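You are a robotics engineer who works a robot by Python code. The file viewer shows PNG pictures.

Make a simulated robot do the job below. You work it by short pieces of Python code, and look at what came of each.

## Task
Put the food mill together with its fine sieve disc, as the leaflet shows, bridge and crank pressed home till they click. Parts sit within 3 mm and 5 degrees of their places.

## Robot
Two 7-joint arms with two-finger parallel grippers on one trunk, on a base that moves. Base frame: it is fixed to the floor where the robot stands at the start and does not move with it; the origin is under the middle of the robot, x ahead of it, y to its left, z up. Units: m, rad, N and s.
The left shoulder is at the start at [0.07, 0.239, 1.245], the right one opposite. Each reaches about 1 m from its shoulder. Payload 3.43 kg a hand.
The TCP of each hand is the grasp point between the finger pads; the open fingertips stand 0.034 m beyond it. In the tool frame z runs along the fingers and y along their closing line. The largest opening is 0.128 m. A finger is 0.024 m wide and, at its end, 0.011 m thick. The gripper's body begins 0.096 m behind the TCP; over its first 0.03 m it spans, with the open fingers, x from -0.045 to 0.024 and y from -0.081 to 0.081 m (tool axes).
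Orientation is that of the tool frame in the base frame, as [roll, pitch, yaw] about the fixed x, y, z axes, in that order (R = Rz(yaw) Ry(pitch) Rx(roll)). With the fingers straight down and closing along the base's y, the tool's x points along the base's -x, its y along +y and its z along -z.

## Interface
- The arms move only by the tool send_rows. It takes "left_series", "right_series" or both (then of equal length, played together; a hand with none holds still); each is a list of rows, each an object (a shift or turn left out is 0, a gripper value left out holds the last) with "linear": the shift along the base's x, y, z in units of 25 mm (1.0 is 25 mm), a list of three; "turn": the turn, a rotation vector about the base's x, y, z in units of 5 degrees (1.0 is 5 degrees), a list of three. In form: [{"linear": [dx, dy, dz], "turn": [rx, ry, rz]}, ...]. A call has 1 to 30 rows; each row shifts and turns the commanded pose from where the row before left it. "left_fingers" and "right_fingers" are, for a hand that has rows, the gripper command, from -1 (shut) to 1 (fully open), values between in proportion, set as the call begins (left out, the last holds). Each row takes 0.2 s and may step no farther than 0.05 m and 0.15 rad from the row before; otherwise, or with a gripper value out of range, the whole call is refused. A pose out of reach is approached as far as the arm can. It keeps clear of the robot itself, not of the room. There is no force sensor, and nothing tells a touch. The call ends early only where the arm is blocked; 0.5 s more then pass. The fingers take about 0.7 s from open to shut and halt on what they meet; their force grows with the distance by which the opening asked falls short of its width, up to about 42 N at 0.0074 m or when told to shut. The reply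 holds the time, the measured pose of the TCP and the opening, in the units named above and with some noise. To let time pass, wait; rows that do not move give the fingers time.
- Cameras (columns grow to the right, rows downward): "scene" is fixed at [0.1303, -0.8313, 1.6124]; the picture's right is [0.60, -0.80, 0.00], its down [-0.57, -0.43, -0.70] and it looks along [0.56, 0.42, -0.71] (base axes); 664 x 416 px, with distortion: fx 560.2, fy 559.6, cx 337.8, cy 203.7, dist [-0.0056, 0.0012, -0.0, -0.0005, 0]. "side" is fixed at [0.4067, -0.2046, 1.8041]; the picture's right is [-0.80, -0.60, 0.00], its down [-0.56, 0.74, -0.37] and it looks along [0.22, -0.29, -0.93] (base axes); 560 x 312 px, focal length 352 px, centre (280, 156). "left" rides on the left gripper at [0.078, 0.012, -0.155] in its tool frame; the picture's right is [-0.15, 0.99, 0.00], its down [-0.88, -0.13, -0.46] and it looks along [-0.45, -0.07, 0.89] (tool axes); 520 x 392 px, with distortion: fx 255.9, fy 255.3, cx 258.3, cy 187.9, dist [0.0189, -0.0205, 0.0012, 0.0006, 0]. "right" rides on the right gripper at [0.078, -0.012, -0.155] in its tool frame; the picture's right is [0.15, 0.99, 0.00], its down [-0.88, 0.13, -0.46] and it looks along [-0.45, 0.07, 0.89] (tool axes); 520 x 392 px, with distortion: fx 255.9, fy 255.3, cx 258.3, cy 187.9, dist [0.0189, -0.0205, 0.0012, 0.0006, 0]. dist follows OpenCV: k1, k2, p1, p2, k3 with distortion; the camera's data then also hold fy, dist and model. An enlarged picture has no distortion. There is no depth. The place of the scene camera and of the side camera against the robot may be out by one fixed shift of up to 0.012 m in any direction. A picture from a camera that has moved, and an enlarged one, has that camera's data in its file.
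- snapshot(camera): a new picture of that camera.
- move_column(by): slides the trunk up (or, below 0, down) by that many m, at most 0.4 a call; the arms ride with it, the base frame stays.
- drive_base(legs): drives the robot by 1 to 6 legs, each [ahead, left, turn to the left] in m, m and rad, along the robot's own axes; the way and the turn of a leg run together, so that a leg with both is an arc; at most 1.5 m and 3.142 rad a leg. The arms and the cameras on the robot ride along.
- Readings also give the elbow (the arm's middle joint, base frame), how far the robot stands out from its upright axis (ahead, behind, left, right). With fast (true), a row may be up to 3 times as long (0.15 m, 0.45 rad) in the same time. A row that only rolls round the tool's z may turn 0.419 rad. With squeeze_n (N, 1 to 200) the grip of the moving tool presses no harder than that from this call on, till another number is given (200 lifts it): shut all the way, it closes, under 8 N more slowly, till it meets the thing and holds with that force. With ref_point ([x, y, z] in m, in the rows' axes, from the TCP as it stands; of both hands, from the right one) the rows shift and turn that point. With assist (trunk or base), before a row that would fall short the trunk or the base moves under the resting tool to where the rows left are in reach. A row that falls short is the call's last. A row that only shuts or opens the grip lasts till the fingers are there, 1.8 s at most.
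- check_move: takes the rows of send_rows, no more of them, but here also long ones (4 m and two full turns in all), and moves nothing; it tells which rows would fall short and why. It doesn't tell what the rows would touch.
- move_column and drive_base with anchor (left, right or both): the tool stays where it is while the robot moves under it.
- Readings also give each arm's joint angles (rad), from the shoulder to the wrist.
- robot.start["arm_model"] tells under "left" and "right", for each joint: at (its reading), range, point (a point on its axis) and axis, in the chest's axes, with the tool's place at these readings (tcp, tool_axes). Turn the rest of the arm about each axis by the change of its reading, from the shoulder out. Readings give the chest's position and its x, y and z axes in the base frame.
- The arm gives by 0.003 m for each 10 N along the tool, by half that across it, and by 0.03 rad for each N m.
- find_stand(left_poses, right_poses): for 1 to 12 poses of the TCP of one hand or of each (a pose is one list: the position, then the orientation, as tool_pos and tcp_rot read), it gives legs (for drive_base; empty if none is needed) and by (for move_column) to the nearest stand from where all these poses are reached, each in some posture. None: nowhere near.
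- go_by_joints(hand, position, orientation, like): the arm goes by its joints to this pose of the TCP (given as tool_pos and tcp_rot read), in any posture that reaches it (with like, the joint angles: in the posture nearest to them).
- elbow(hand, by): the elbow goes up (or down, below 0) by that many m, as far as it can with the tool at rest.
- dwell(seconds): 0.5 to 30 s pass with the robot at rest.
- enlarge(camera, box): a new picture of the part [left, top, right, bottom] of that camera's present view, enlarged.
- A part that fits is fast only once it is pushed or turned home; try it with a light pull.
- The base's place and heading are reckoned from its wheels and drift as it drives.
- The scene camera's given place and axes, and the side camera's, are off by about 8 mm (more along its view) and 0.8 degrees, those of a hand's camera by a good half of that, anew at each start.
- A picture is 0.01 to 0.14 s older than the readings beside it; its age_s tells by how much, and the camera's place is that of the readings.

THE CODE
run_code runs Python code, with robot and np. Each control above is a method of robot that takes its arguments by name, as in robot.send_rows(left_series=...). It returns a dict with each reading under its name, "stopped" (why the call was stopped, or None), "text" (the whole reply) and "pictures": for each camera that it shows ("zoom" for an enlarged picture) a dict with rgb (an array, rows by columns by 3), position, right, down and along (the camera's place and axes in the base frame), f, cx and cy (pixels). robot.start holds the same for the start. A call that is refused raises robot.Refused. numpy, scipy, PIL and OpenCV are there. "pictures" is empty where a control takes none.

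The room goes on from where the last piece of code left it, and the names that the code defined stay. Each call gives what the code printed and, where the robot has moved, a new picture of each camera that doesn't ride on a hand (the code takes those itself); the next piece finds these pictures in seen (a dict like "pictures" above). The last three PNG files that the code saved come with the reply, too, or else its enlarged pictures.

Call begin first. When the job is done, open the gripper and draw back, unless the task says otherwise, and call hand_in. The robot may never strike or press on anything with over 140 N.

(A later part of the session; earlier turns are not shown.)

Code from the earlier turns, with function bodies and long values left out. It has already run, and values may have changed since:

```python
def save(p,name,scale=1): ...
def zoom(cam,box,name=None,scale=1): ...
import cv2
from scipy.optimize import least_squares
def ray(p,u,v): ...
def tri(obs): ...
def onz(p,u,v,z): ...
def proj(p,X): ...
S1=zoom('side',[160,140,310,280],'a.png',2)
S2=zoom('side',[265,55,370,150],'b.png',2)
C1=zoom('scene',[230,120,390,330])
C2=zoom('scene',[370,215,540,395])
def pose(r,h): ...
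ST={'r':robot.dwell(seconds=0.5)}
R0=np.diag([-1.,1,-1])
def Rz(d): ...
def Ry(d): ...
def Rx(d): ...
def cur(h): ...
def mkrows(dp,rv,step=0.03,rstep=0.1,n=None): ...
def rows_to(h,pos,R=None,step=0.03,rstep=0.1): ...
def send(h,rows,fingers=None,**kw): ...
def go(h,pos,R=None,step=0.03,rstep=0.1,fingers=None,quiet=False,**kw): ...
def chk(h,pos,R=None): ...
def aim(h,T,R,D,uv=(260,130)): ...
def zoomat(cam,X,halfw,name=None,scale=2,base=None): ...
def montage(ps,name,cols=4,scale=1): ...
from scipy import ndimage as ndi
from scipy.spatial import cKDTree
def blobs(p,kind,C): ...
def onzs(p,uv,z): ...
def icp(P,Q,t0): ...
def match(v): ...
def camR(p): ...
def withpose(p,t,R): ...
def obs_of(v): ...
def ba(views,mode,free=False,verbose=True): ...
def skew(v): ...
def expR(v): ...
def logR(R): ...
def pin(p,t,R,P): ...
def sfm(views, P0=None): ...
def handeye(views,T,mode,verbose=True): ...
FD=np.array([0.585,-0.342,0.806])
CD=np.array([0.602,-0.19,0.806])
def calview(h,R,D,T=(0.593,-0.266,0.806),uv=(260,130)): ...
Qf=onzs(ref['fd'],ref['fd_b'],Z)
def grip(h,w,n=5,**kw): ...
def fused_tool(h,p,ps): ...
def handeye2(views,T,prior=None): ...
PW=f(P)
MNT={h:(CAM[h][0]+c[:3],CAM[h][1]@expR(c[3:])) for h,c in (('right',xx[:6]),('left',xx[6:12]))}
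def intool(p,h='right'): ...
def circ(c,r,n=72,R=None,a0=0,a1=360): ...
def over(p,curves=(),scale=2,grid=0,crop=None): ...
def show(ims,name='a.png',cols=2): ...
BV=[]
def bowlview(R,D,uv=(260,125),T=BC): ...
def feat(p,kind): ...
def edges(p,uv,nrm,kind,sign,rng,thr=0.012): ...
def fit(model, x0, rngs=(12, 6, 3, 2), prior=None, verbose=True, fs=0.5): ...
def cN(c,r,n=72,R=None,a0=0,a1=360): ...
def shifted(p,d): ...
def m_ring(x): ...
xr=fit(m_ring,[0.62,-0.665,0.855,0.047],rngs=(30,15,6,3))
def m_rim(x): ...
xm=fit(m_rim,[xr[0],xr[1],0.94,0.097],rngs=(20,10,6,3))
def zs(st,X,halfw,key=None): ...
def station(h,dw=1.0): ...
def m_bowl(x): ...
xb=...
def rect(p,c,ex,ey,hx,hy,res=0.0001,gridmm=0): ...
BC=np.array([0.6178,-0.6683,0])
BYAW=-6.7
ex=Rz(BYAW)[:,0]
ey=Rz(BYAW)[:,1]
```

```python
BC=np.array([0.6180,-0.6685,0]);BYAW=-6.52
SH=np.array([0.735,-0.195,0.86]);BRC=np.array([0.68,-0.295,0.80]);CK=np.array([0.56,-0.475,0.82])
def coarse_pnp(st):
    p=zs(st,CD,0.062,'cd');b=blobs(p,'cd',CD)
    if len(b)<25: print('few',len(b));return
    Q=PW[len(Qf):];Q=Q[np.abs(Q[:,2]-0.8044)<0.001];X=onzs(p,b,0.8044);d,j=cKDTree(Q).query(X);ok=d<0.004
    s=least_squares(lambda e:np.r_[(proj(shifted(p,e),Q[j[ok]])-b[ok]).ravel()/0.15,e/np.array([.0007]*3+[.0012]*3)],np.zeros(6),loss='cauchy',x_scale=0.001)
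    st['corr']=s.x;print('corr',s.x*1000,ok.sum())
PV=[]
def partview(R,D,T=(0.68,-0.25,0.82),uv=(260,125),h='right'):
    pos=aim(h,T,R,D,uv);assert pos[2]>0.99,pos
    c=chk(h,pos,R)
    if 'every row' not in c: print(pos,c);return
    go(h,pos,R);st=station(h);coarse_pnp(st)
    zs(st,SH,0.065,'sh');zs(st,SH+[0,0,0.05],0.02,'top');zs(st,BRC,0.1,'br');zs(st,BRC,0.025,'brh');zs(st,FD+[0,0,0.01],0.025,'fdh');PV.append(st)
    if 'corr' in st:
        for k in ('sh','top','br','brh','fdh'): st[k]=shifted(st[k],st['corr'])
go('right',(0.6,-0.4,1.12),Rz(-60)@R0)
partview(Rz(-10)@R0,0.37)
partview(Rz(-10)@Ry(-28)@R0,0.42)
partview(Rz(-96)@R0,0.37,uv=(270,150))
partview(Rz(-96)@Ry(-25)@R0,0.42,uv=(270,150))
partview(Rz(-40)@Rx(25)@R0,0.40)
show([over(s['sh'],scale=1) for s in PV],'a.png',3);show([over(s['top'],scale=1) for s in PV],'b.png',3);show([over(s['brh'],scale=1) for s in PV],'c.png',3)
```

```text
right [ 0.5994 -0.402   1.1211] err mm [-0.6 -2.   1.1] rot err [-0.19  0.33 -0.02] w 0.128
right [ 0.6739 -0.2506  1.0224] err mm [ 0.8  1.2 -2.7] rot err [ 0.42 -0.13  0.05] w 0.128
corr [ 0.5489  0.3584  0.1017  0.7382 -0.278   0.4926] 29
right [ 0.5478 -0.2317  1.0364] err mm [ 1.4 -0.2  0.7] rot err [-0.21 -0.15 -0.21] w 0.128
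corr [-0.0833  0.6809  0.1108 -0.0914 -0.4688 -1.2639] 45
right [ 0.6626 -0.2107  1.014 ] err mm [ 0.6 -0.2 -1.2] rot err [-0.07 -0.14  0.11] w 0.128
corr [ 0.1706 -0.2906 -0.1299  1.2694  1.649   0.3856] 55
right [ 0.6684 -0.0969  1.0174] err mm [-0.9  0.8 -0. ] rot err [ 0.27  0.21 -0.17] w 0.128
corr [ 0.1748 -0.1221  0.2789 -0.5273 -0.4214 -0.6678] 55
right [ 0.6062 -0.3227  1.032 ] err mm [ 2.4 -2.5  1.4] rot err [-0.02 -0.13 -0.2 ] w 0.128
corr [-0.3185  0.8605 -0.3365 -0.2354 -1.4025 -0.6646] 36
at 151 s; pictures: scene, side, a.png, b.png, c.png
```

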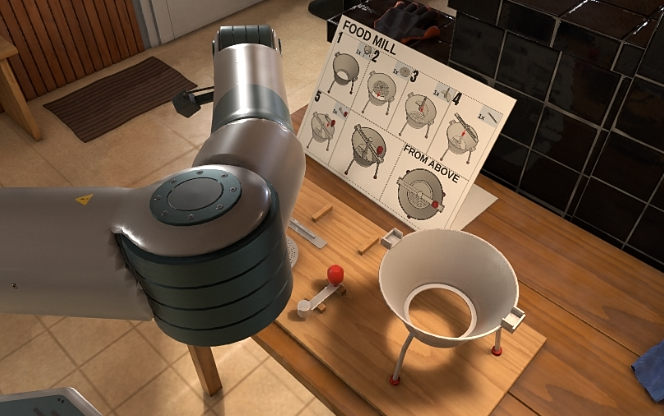

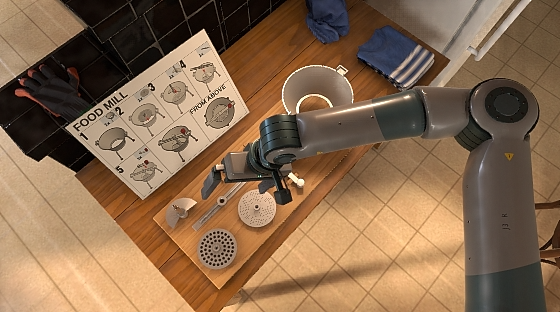

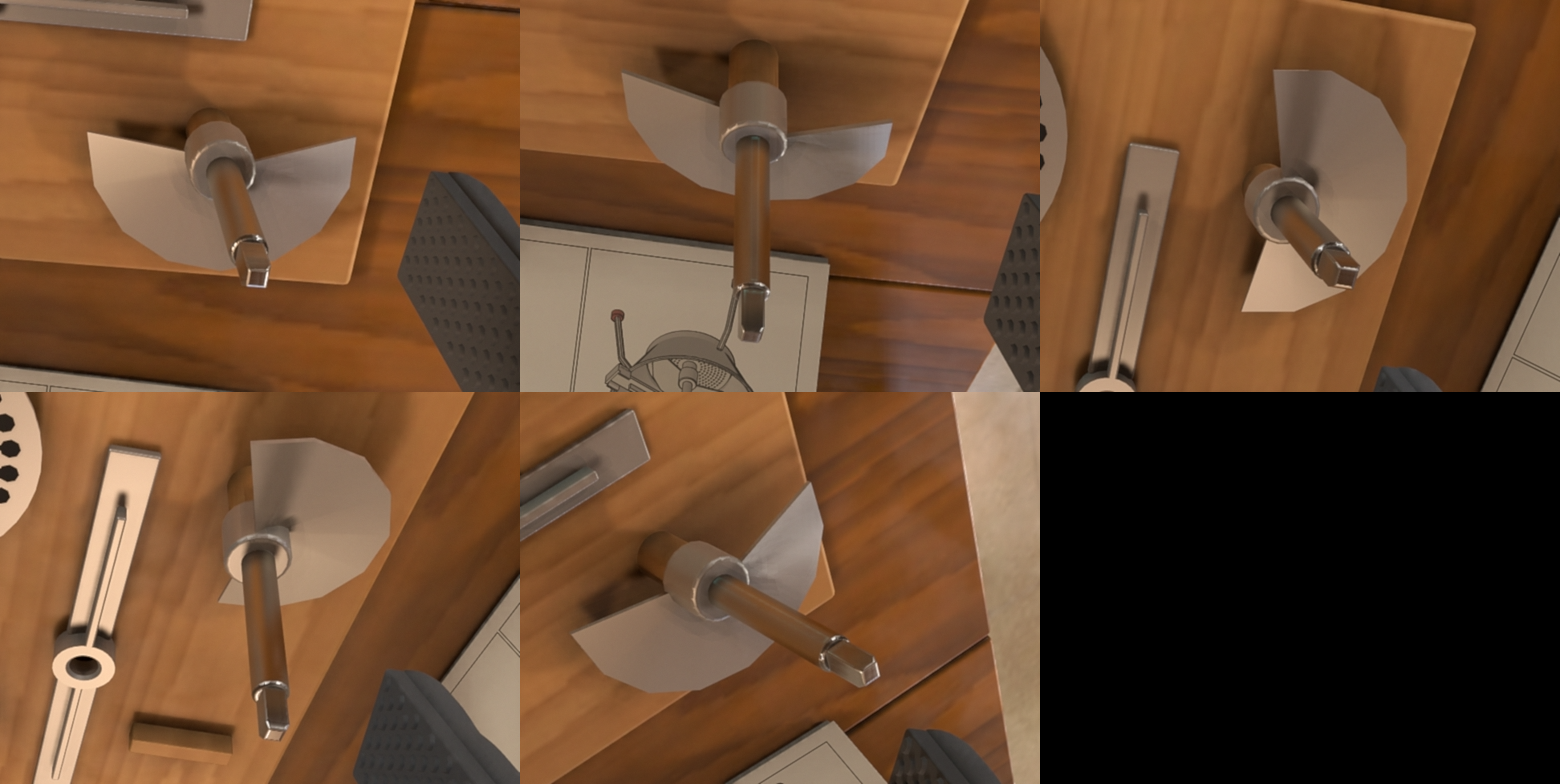

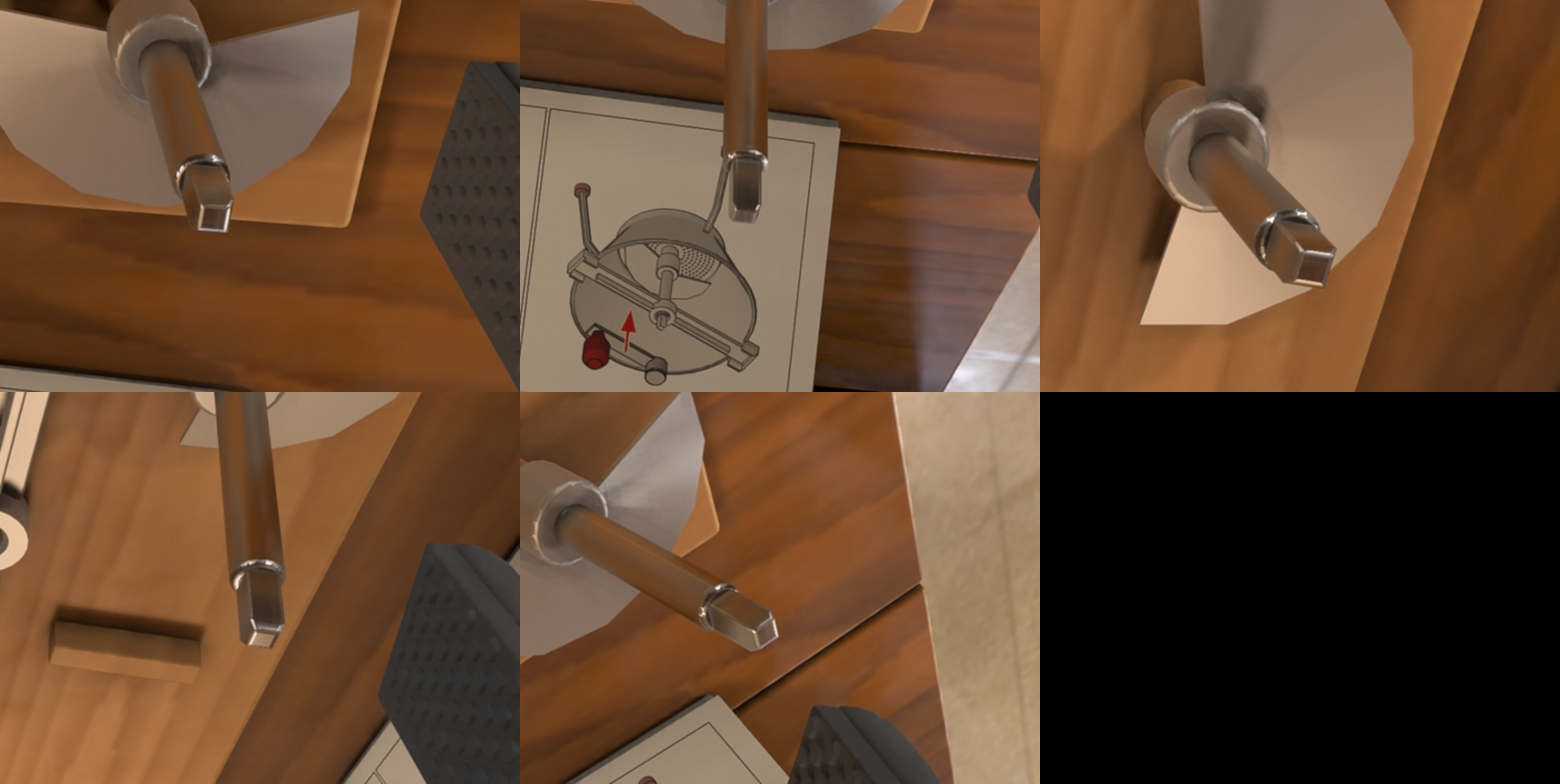

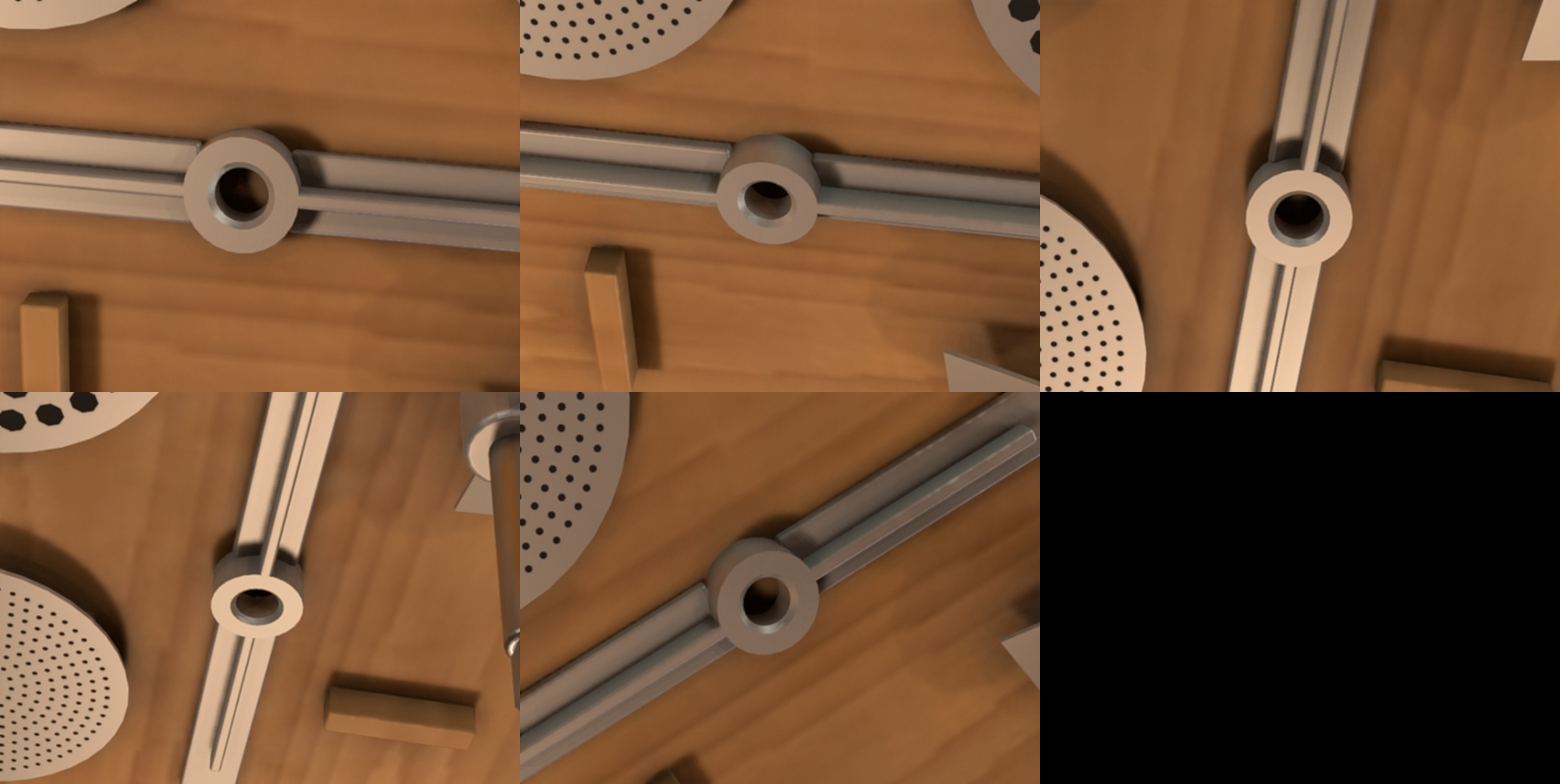

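```python
def trim(views,key,uvs,cols=3,W=520,H=392,scale=1):
    obs=[]
    for k,uv in enumerate(uvs):
        if uv is None: continue
        obs.append((views[k][key],(uv[0]-k%cols*int(W*scale))/scale,(uv[1]-k//cols*int(H*scale))/scale))
    X,e=tri(obs);print(X,e);return X
stop=trim(PV,'top',[(213,217),(745,216),(1313,267),(262,637),(767,632)])
ssh=trim(PV,'top',[(203,177),(747,163),(1288,241),(257,576),(718,607)])
scol=trim(PV,'sh',[(223,167),(753,143),(1286,208),(259,554),(723,588)])
bl1=trim(PV,'sh',[(88,133),(622,73),(1242,311),(219,602),(571,632)])
bl2=trim(PV,'sh',[(356,137),(891,123),(1273,70),(251,440),(810,482)])
hb=trim(PV,'sh',[None,(755,58),None,None,(660,553)])
brh=trim(PV,'brh',[(241,196),(767,202),(1299,218),(257,606),(769,604)])
show([over(s['br'],scale=1) for s in PV],'a.png',3);show([over(s['fdh'],scale=1) for s in PV],'b.png',3)
```

```text
[ 0.7364 -0.2047  0.9154] [0.0003, 0.0001, 0.0002, 0.0001, 0.0002]
[ 0.7364 -0.2046  0.8984] [0.0003, 0.0004, 0.0005, 0.0001, 0.0004]
[ 0.7366 -0.2039  0.8337] [0.0011, 0.0007, 0.0001, 0.0007, 0.001]
[ 0.7312 -0.2521  0.8062] [0.0003, 0.0001, 0.0003, 0.0003, 0.0008]
[ 0.7257 -0.1579  0.8329] [0.0002, 0.0006, 0.0004, 0.0007, 0.0001]
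[ 0.7363 -0.2039  0.7924] [0.0002, 0.0002]
[ 0.6788 -0.2992  0.8034] [0.0001, 0.0004, 0.0001, 0.0001, 0.0003]
at 151 s; pictures: a.png, b.png
```

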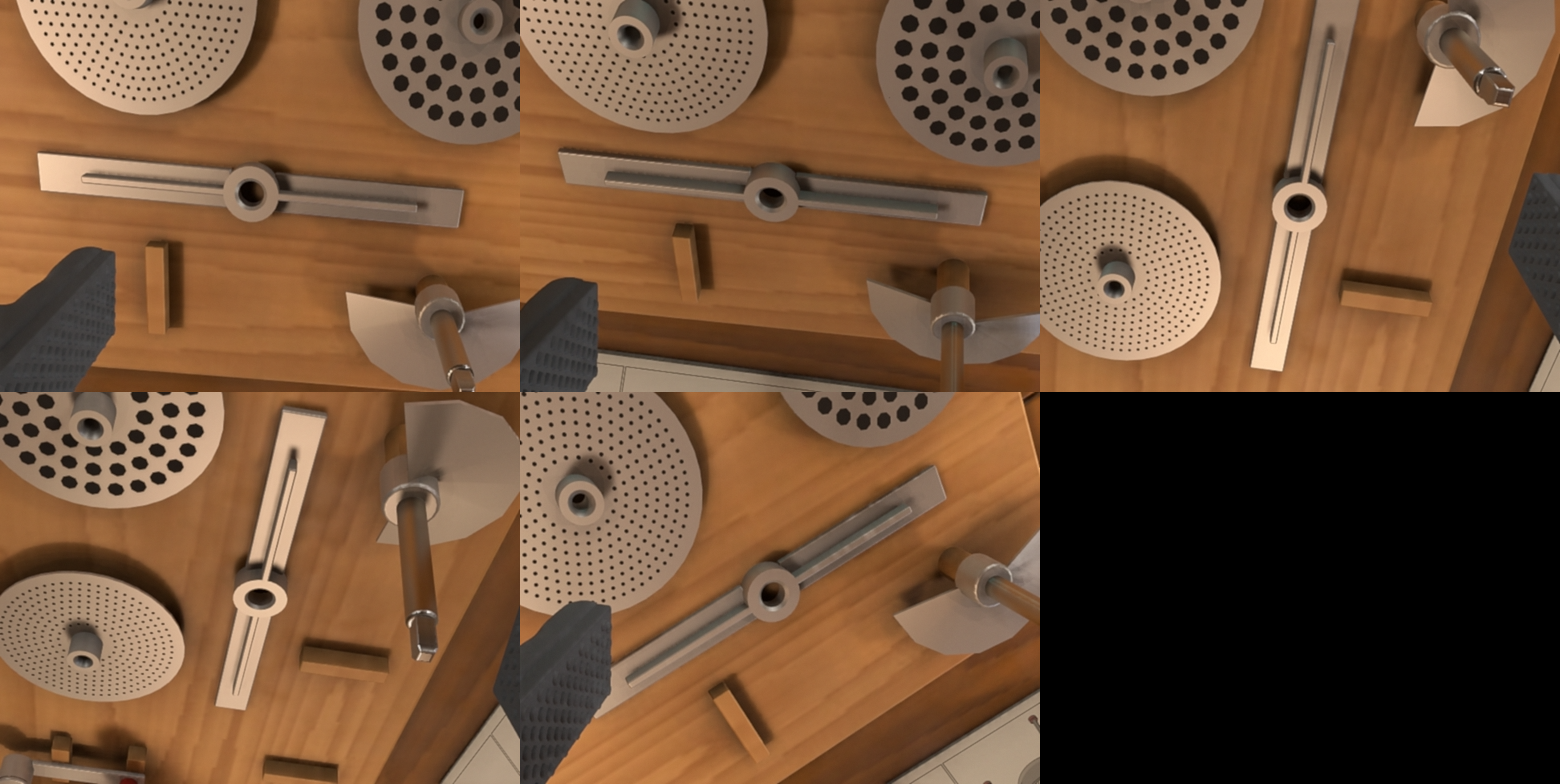

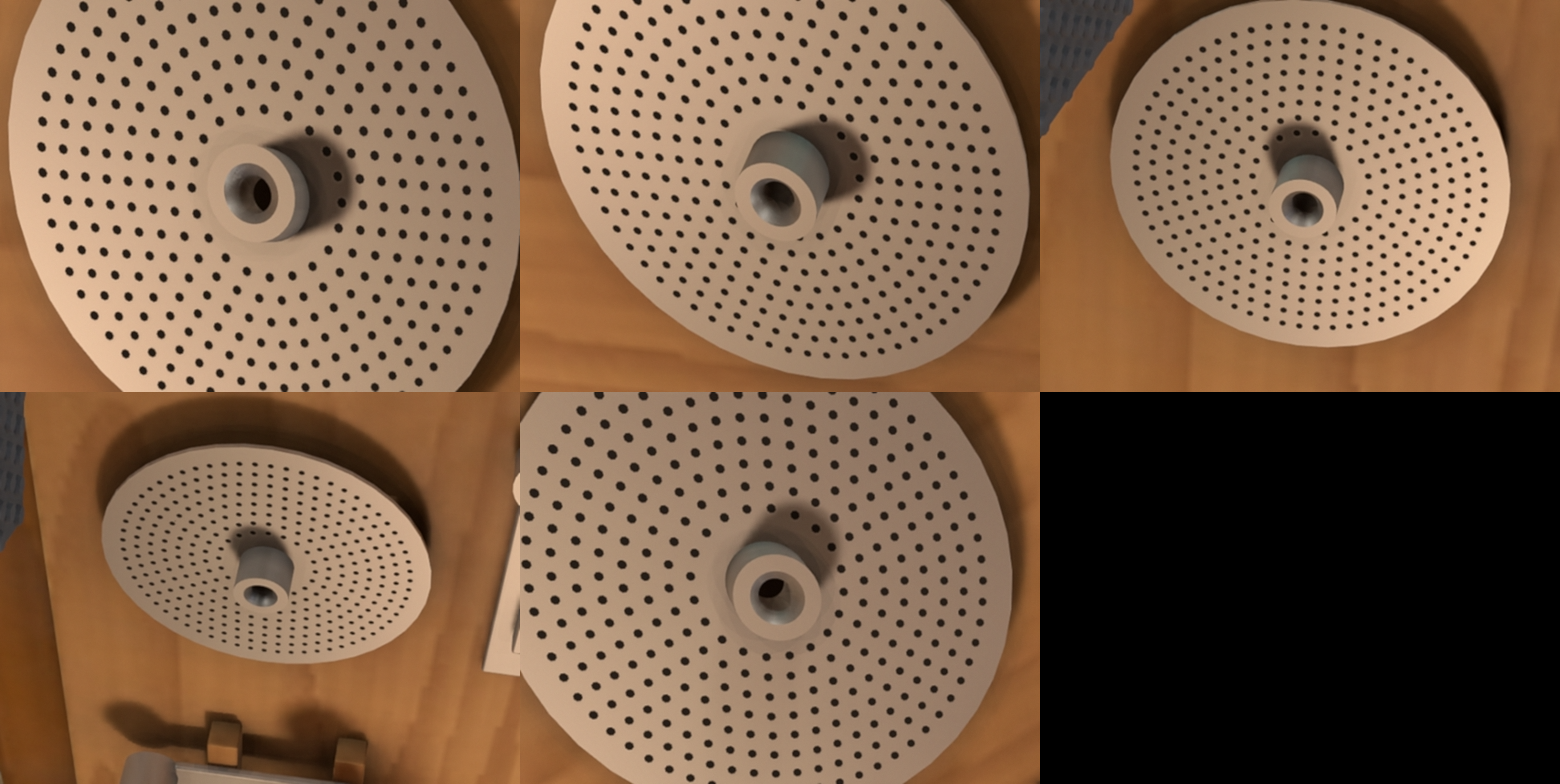

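```python
fdh=trim(PV,'fdh',[(251,192),(776,201),(1302,208),(261,595),(777,598)])
b1=trim(PV,'br',[(38,153),(559,149),(1251,367),(216,706),None])
b2=trim(PV,'br',[(41,191),(565,183),(1282,371),(245,710),(599,717)])
b3=trim(PV,'br',[(463,190),(987,195),None,(283,411),(935,466)])
b4=trim(PV,'br',[(459,227),(981,224),None,(325,416),(946,498)])
r1=trim(PV,'br',[(82,180),(606,177),(1274,341),(235,694),(629,682)])
bc=trim(PV,'sh',[(349,283),(894,184),(1473,26),None,(833,596)])
for s in PV:
    for k in ('sh','top','br','brh','fdh'): feat(s[k],'gray');feat(s[k],'lum')
xd=fit(lambda x:[(s['fdh'],*cN(x[:3],x[3]),'gray',-1) for s in PV],[0.585,-0.342,0.8044,0.053],rngs=(10,5,2));print(xd)
show([rect(PV[k]['fdh'],fdh,[1,0,0],[0,1,0],0.02,0.016,0.0001,5) for k in (0,1,2,4)]+[rect(PV[k]['brh'],brh,[1,0,0],[0,1,0],0.02,0.016,0.0001,5) for k in (0,1,2,4)]+[rect(PV[k]['top'],stop,[1,0,0],[0,1,0],0.01,0.008,0.00005,2) for k in (0,1,2,4)],'a.png',4)
print(np.degrees(np.arctan2(*((b3+b4-b1-b2)[[1,0]]))),np.linalg.norm(b3+b4-b1-b2)/2,np.linalg.norm(b1-b2),np.linalg.norm(b3-b4))
```

```text
[ 0.5848 -0.3432  0.8174] [0.0002, 0.0001, 0.0001, 0.0002, 0.0002]
[ 0.6572 -0.4061  0.7943] [0.0004, 0.0013, 0.0006, 0.001]
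[ 0.6755 -0.4071  0.7964] [0.0004, 0.0009, 0.0001, 0.0002, 0.0011]
[ 0.6814 -0.1904  0.7953] [0.0002, 0.0004, 0.0005, 0.0001]
[ 0.7003 -0.1919  0.7952] [0.0005, 0.0003, 0.0003, 0.0004]
[ 0.669  -0.3832  0.8012] [0.001, 0.0014, 0.0007, 0.0011, 0.001]
[ 0.8075 -0.1434  0.7902] [0.0006, 0.0002, 0.0009, 0.001]
n 234 median|r| 0.283 inl 0.88
[ 0.5848 -0.3431  0.8041  0.0545]
83.51891544403564 0.2167738238815772 0.018421596817460084 0.01890080614792829
at 151 s; pictures: a.png
```

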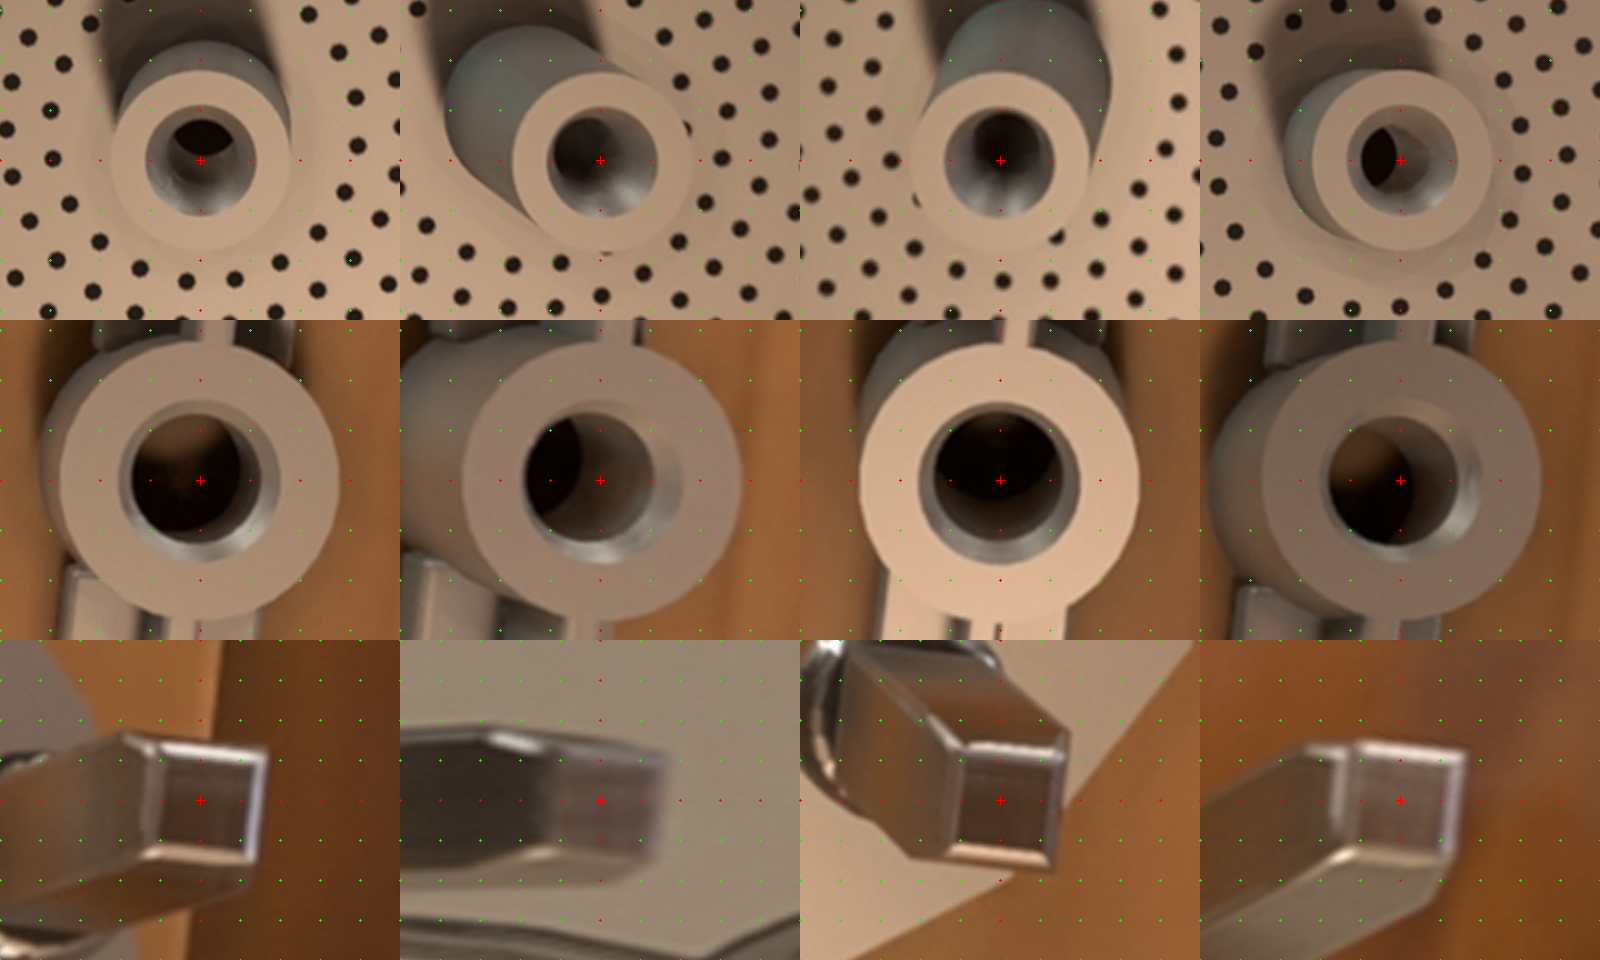

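```python
CV=[]
def crankview(R,D,uv=(260,125)):
    pos=aim('right',CK,R,D,uv);assert pos[2]>0.99,pos
    c=chk('right',pos,R)
    if 'every row' not in c: print(pos,c);return
    go('right',pos,R);st=station('right');zs(st,CK,0.055,'ck');zs(st,FD,0.062,'fd')
    p=st['fd'];b=blobs(p,'fd',FD);Q=PW[:len(Qf)];Q=Q[np.abs(Q[:,2]-0.8044)<0.0003]
    if len(b)>100:
        X=onzs(p,b,0.8044);d,j=cKDTree(X).query(Q);ok=d<0.002
        s=least_squares(lambda e:np.r_[(proj(shifted(p,e),Q[ok])-b[j[ok]]).ravel()/0.15,e/np.array([.0007]*3+[.0012]*3)],np.zeros(6),loss='cauchy',x_scale=0.001)
        print('corr',s.x*1000,ok.sum(),np.median(abs(s.fun)));st['ck']=shifted(st['ck'],s.x)
    CV.append(st)
go('right',(0.58,-0.42,1.08),Rz(-30)@R0)
crankview(Rz(-10)@R0,0.37,uv=(235,125))
crankview(Rz(-10)@Ry(25)@R0,0.40,uv=(235,110))
crankview(Rz(-96)@R0,0.38,uv=(260,170))
crankview(Rz(-96)@Ry(-28)@R0,0.44,uv=(260,170))
show([over(s['ck'],scale=1.5) for s in CV],'a.png',2)
def pnp(obs):
    s=least_squares(lambda e:np.concatenate([proj(shifted(p,e),X)[0]-np.array(uv) for p,X,uv in obs]),np.zeros(6),x_scale=0.001);print(s.x*1000,np.round(s.fun,1));return s.x
ring=np.r_[BC[:2],0.868];rim=np.r_[BC[:2],0.9534]
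FIX={}
FIX['scene']=pnp([(C1,fdh,(497/2,512/2)),(C1,brh,(559/2,369/2)),(C1,stop,(476/2,60/2)),(C2,ring,(595/2,460/2)),(C2,rim,(633/2,318/2)),(C1,bc,(500/2,132/2))][:5])
FIX['side']=pnp([(S1,fdh,(657/2,296/2)),(S1,brh,(501/2,268/2)),(S1,stop,(287/2,293/2)),(S2,ring,(543/2,362/2)),(S2,rim,(562/2,270/2)),(S1,bc,(194/2,347/2))])
for cam,A,B in (('scene',C1,C2),('side',S1,S2)):
    for p in (A,B): feat(p,'gray');feat(p,'lum')
    def m(e):
        a,b=shifted(A,e),shifted(B,e)
        return [(a,*cN([0.5848,-0.3431,0.8041],0.0545),'gray',-1),(b,*cN(ring,0.0475),'gray',1),(b,*cN(rim,0.0979),'gray',-1),(b,*cN(ring,0.0551),'lum',-1),(a,*cN(brh,0.014,24),'lum',0),(a,*cN(fdh,0.0055,24),'lum',1)]
    FIX[cam]=fit(m,FIX[cam],rngs=(8,5,3,2));print(FIX[cam]*1000)
cur_=[circ([0.5848,-0.3431,0.8041],0.0545),circ(ring,0.0475),circ(rim,0.0979),circ(brh,0.014),[stop],circ(fdh,0.009)]
show([over(shifted(p,FIX[c]),cur_,1.2) for p,c in ((C1,'scene'),(C2,'scene'),(S1,'side'),(S2,'side'))],'b.png',2)
```

```text
right [ 0.5784 -0.4194  1.0806] err mm [-1.6  0.6  0.6] rot err [ 0.25 -0.21  0.34] w 0.128
right [ 0.5539 -0.4413  1.0241] err mm [-0.5  0.5  0.4] rot err [-0.32  0.06 -0.12] w 0.128
corr [ 0.4725 -0.3302 -1.2993  0.3458 -1.6002  1.2846] 82 0.1318617268046296
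right [ 0.6671 -0.4575  1.0323] err mm [-0.3 -0.  -1.6] rot err [ 0.49 -0.1   0.45] w 0.128
corr [-1.5462  0.2461 -0.6155  0.6042 -3.1367 -0.5478] 82 0.17041872676803868
right [ 0.5533 -0.4024  1.0138] err mm [-1.6  1.8 -0.7] rot err [-0.04  0.15 -0.23] w 0.128
corr [-0.5467 -0.578  -0.405   0.1103 -2.5269 -0.6339] 82 0.2103506983441624
right [ 0.5662 -0.2736  0.9966] err mm [ 1.6  1.3 -0.2] rot err [-0.19  0.05 -0.08] w 0.128
corr [-0.5739 -0.6922 -0.1283  1.2671  0.036   0.4655] 82 0.13378123775415438
[  9.8192  28.3462   5.5898 -33.284   11.6262 -17.7452] [ 1.4  0.5  0.1 -0.1 -0.8 -0.5 -1.2  1.1  0.6 -1. ]
[ 5.1176 -3.6322 -2.8665 11.7691 20.6932  3.157 ] [-0.4  0.7  0.1  0.6  0.5  0.4 -0.6  0.8  0.3 -1.2  0.1 -1.1]
n 264 median|r| 0.167 inl 0.93
[ 13.8851   5.6564 -18.3644  -6.3825   5.7068  -8.9222]
n 322 median|r| 0.164 inl 0.91
[-9.3818 -0.9617 -9.9649  8.7077  5.3911  2.7925]
at 166 s; pictures: scene, side, a.png, b.png
```

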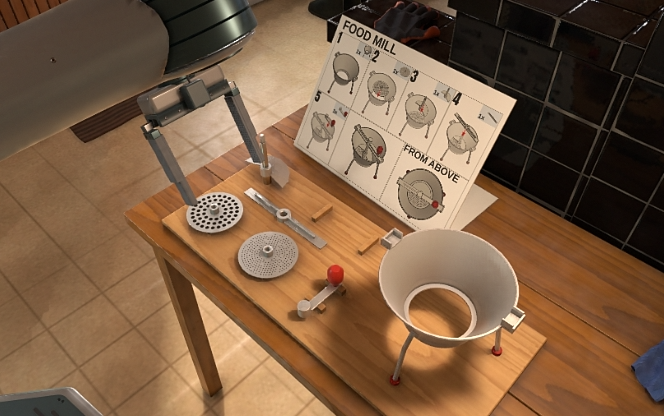

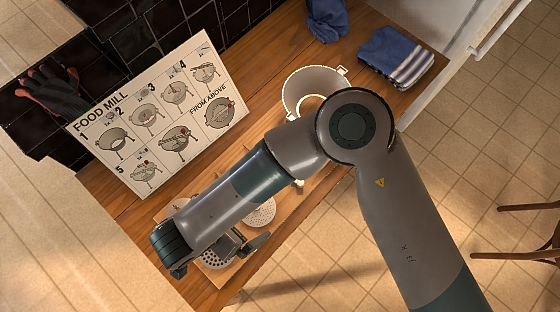

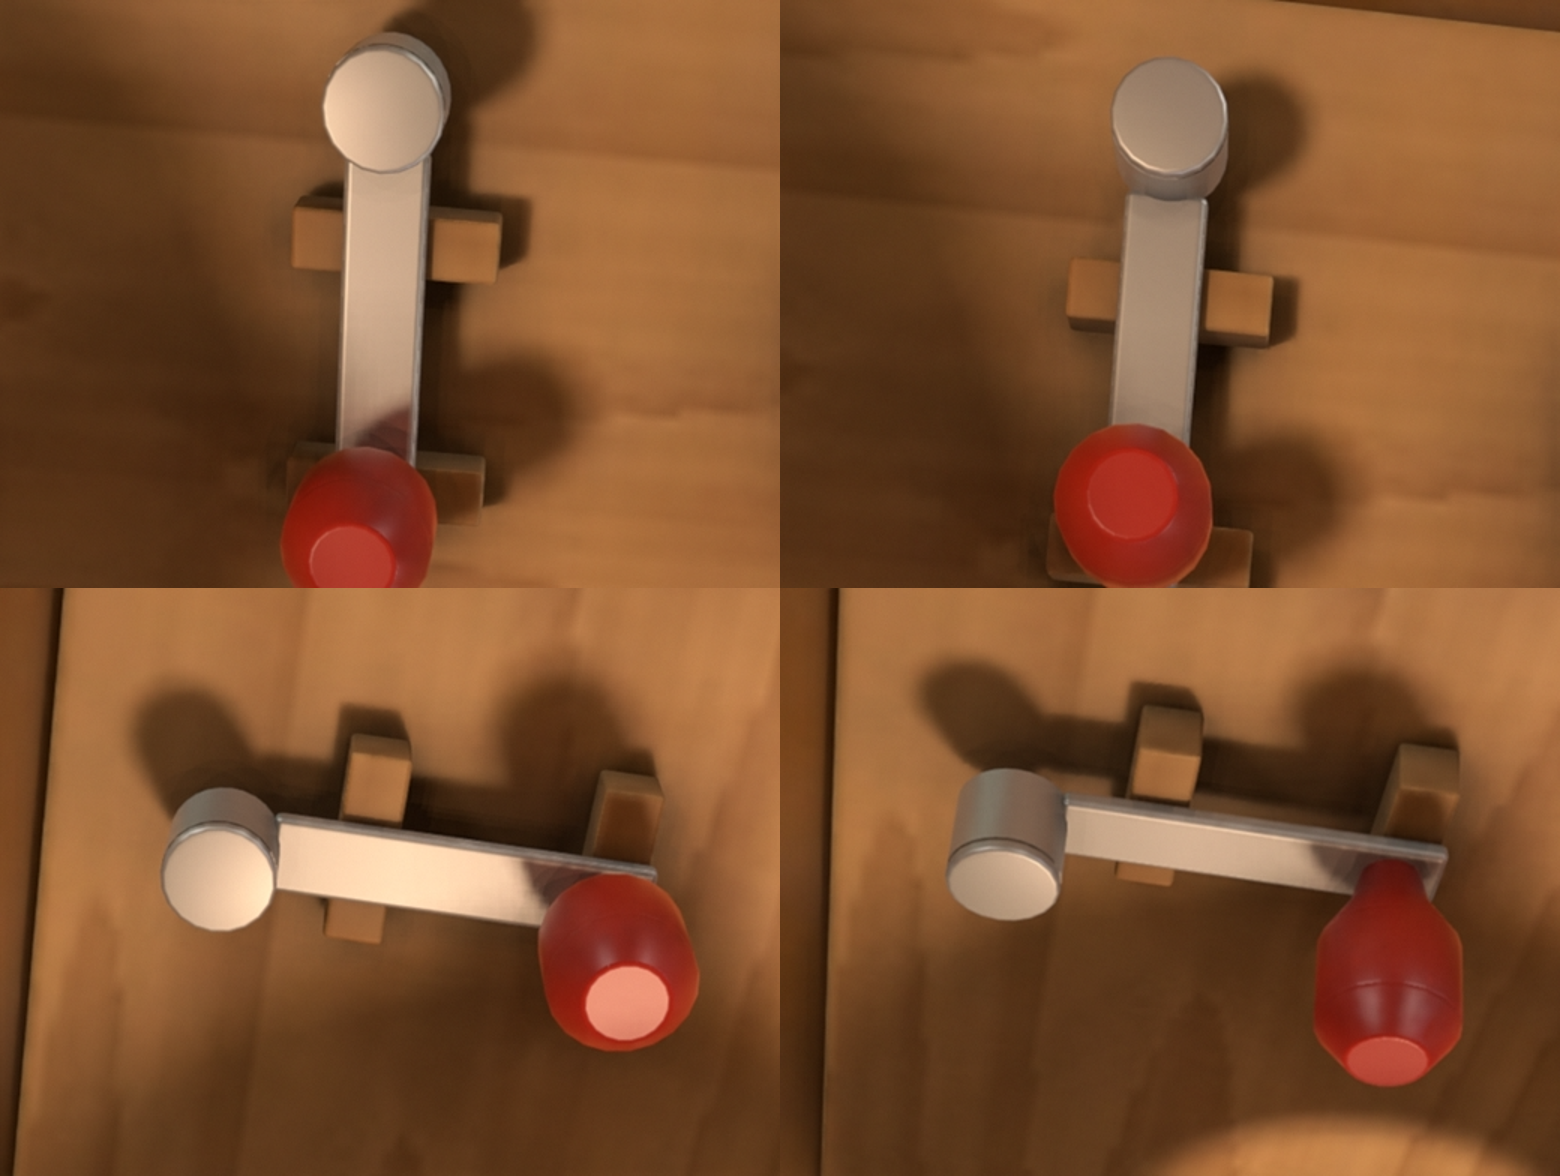

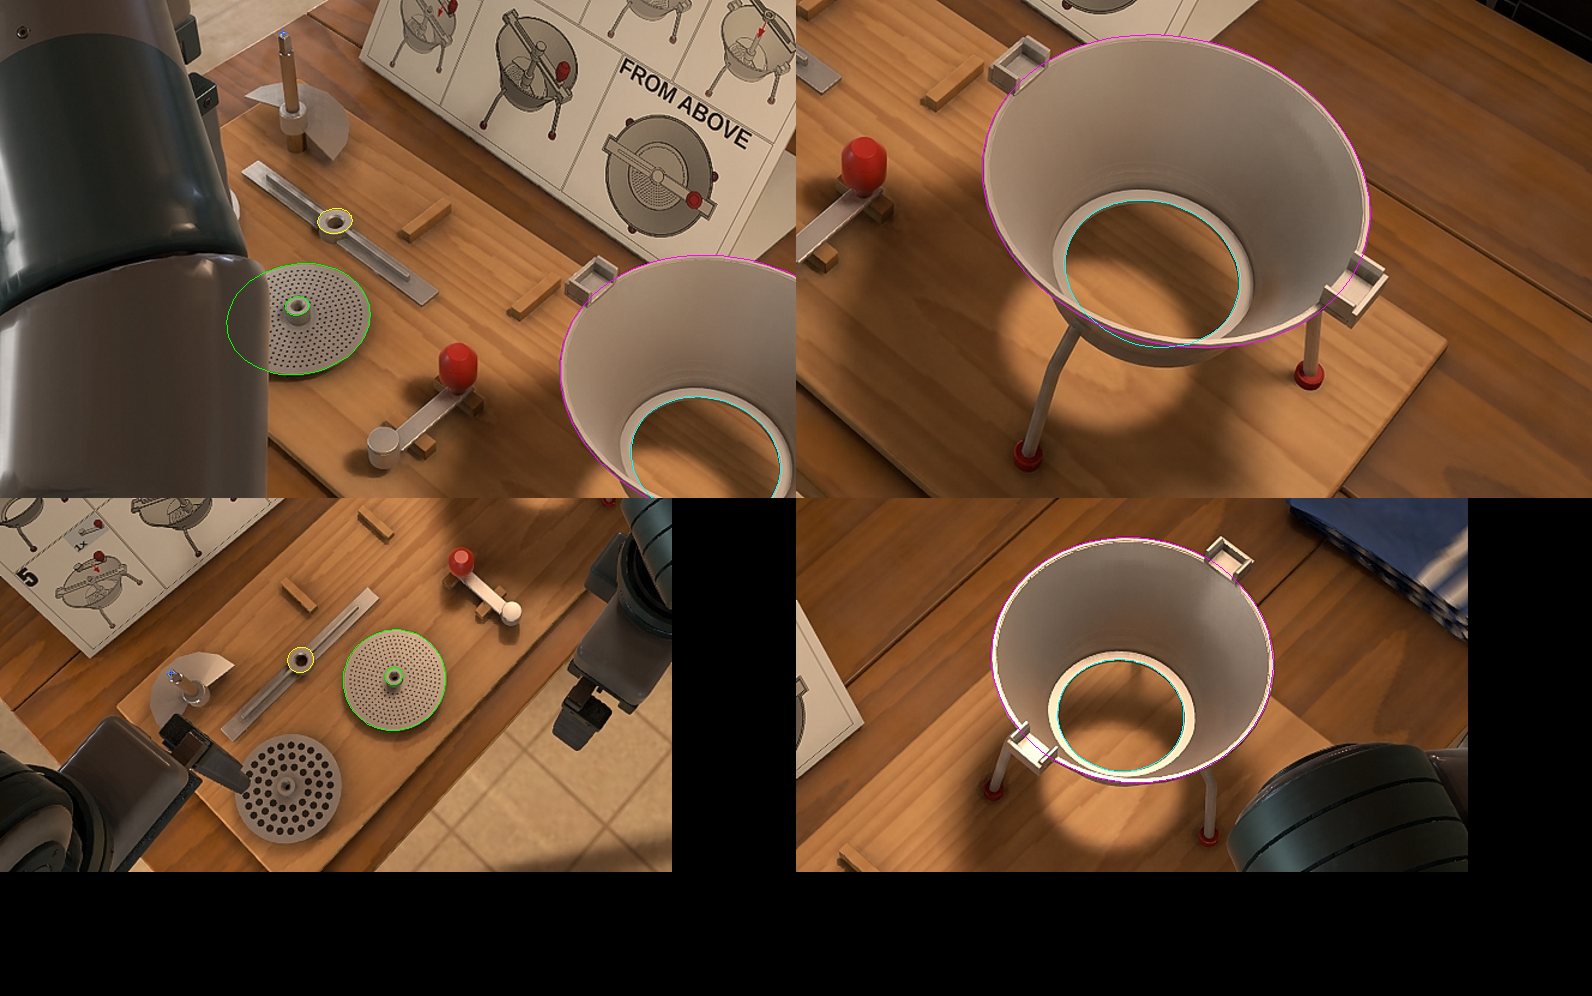

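```python
ckh=trim(CV,'ck',[(384,111),(1170,114),(218,881),(1004,885)],cols=2,scale=1.5)
ckk=trim(CV,'ck',[(352,566),(1132,492),(627,1002),(1387,1062)],cols=2,scale=1.5)
ca=trim(CV,'ck',[None,(1207,201),(280,818),(1067,800)],cols=2,scale=1.5)
cb=trim(CV,'ck',[None,None,(655,872),(1445,851)],cols=2,scale=1.5)
print(np.degrees(np.arctan2(*(ckk-ckh)[[1,0]])),np.linalg.norm((ckk-ckh)[:2]))
FB={c:seen[c] for c in ('scene','side')}
def fz(cam,X,halfw):
    p=zoomat(cam,X,halfw,base=shifted(FB[cam],FIX[cam]));return shifted(p,FIX[cam])
def rel(h,dp,rv=(0,0,0),step=0.01,rstep=0.05,n=None,**kw):
    r=send(h,mkrows(np.array(dp,float),np.array(rv,float),step,rstep,n),**kw);return r
RB=Rz(BYAW-90)@R0
go('right',(0.585,-0.343,1.0),RB)
grip('right',0.045)
go('right',(0.5848,-0.3431,0.875),RB,step=0.02)
def pnp_fd(st):
    p=zs(st,FD,0.062,'fd');b=blobs(p,'fd',FD);Q=PW[:len(Qf)];Q=Q[np.abs(Q[:,2]-0.8044)<0.0003]
    X=onzs(p,b,0.8044);d,j=cKDTree(X).query(Q);ok=d<0.002
    s=least_squares(lambda e:np.r_[(proj(shifted(p,e),Q[ok])-b[j[ok]]).ravel()/0.15,e/np.array([.0007]*3+[.0012]*3)],np.zeros(6),loss='cauchy',x_scale=0.001)
    print('corr',s.x*1000,ok.sum(),np.median(abs(s.fun)));return s.x
def toolof(p,h='right'):
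    R=camR(p)@MNT[h][1].T;return p['position']-R@MNT[h][0],R
def pr(t,R,Rref): print('pos',t,'rot',np.round(np.degrees(logR(R@Rref.T)),2))
st=station('right');e=pnp_fd(st);q=shifted(st['fd'],e);pr(*st['tool'],RB);pr(*toolof(q),RB)
show([over(q,[circ(fdh,0.009)],1.5),over(fz('scene',FD+[0,0,0.02],0.07),[],1.2)])
```

```text
[ 0.5269 -0.4739  0.8237] [0.0002, 0.0001, 0.0002, 0.0003]
[ 0.6011 -0.4824  0.8522] [0.0001, 0.0002, 0.0001, 0.0002]
[ 0.5377 -0.4676  0.807 ] [0.0001, 0.0002, 0.0001]
[ 0.6115 -0.4772  0.8048] [0.0002, 0.0002]
-6.526016013015299 0.07466117573845987
right [ 0.583  -0.3457  0.997 ] err mm [-2.  -2.7 -3. ] rot err [-0.05  0.04  0.17] w 0.128
right [ 0.5843 -0.3418  0.8762] err mm [-0.5  1.3  1.2] rot err [-0.05  0.1   0.06] w 0.0455
corr [ 0.036  -0.5313  0.4129  0.3793 -0.1593 -0.5167] 73 0.17330109877226127
pos [ 0.5848 -0.3423  0.8757] rot [0.03 0.09 0.1 ]
pos [ 0.5849 -0.3428  0.8761] rot [0.05 0.08 0.07]
at 172 s; pictures: scene, side, a.png
```

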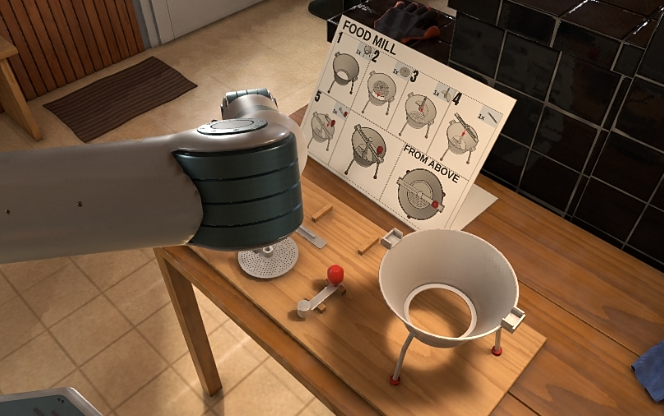

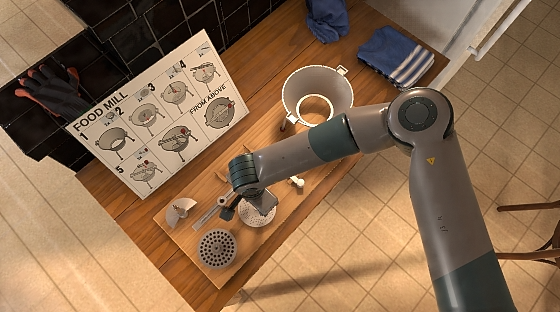

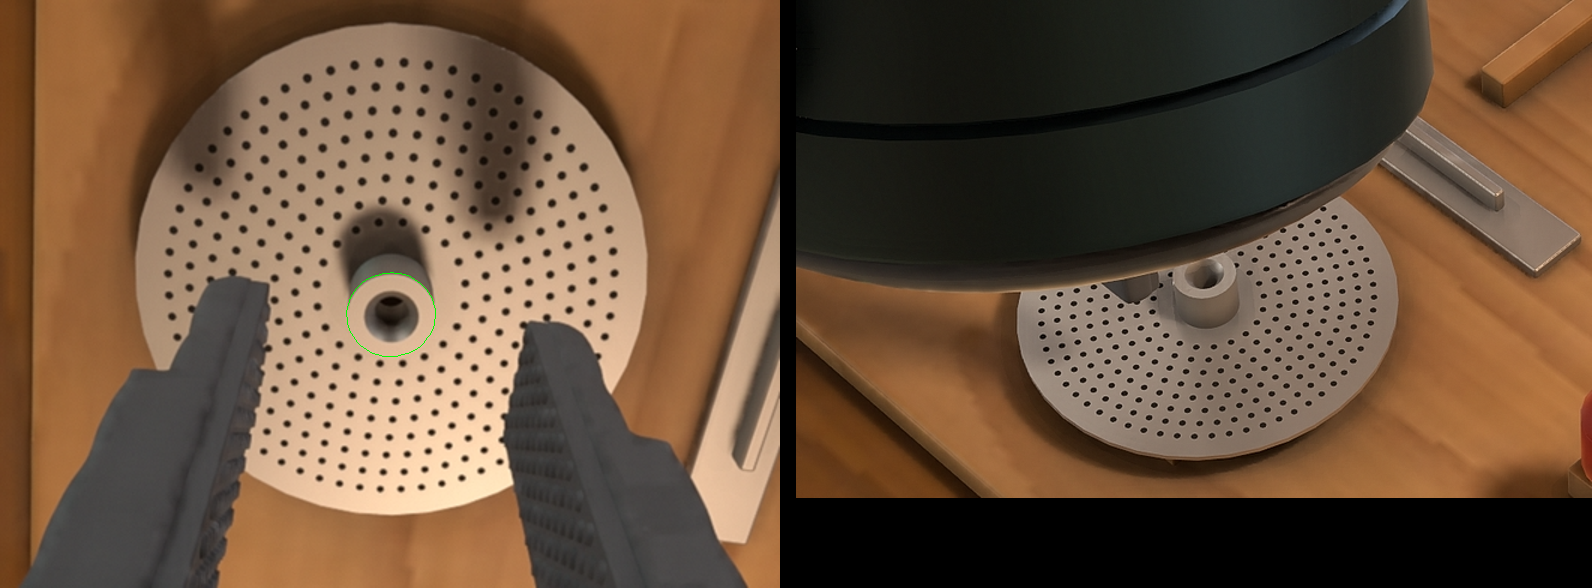

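```python
rel('right',(-0.0001,-0.0003,0.8405-0.8761),step=0.008)
st=station('right');e=pnp_fd(st);q=shifted(st['fd'],e);pr(*st['tool'],RB);pr(*toolof(q),RB)
t,_=toolof(q)
if np.linalg.norm(t-[0.5848,-0.3431,0.8405])<0.0015:
    print(grip('right',0.026,3));print(grip('right',None,8,squeeze_n=25))
st=station('right');e=pnp_fd(st);q2=shifted(st['fd'],e);pr(*st['tool'],RB);pr(*toolof(q2),RB)
show([over(q,[circ(fdh,0.009)],1.5),over(q2,[circ(fdh,0.009)],1.5)])
```

```text
corr [ 0.4737 -0.7692  0.1056  0.2099  0.1116  0.9136] 66 0.18107569867540957
pos [ 0.5845 -0.3419  0.8406] rot [0.04 0.08 0.01]
pos [ 0.5851 -0.3426  0.8407] rot [0.05 0.09 0.07]
0.0263
0.0172
corr [-0.0647  0.0868  0.3941  0.908   0.2768  0.9092] 56 0.18667512082155707
pos [ 0.5855 -0.3428  0.84  ] rot [0.06 0.18 0.04]
pos [ 0.5854 -0.3425  0.8403] rot [0.12 0.2  0.09]
at 179 s; pictures: scene, side, a.png
```

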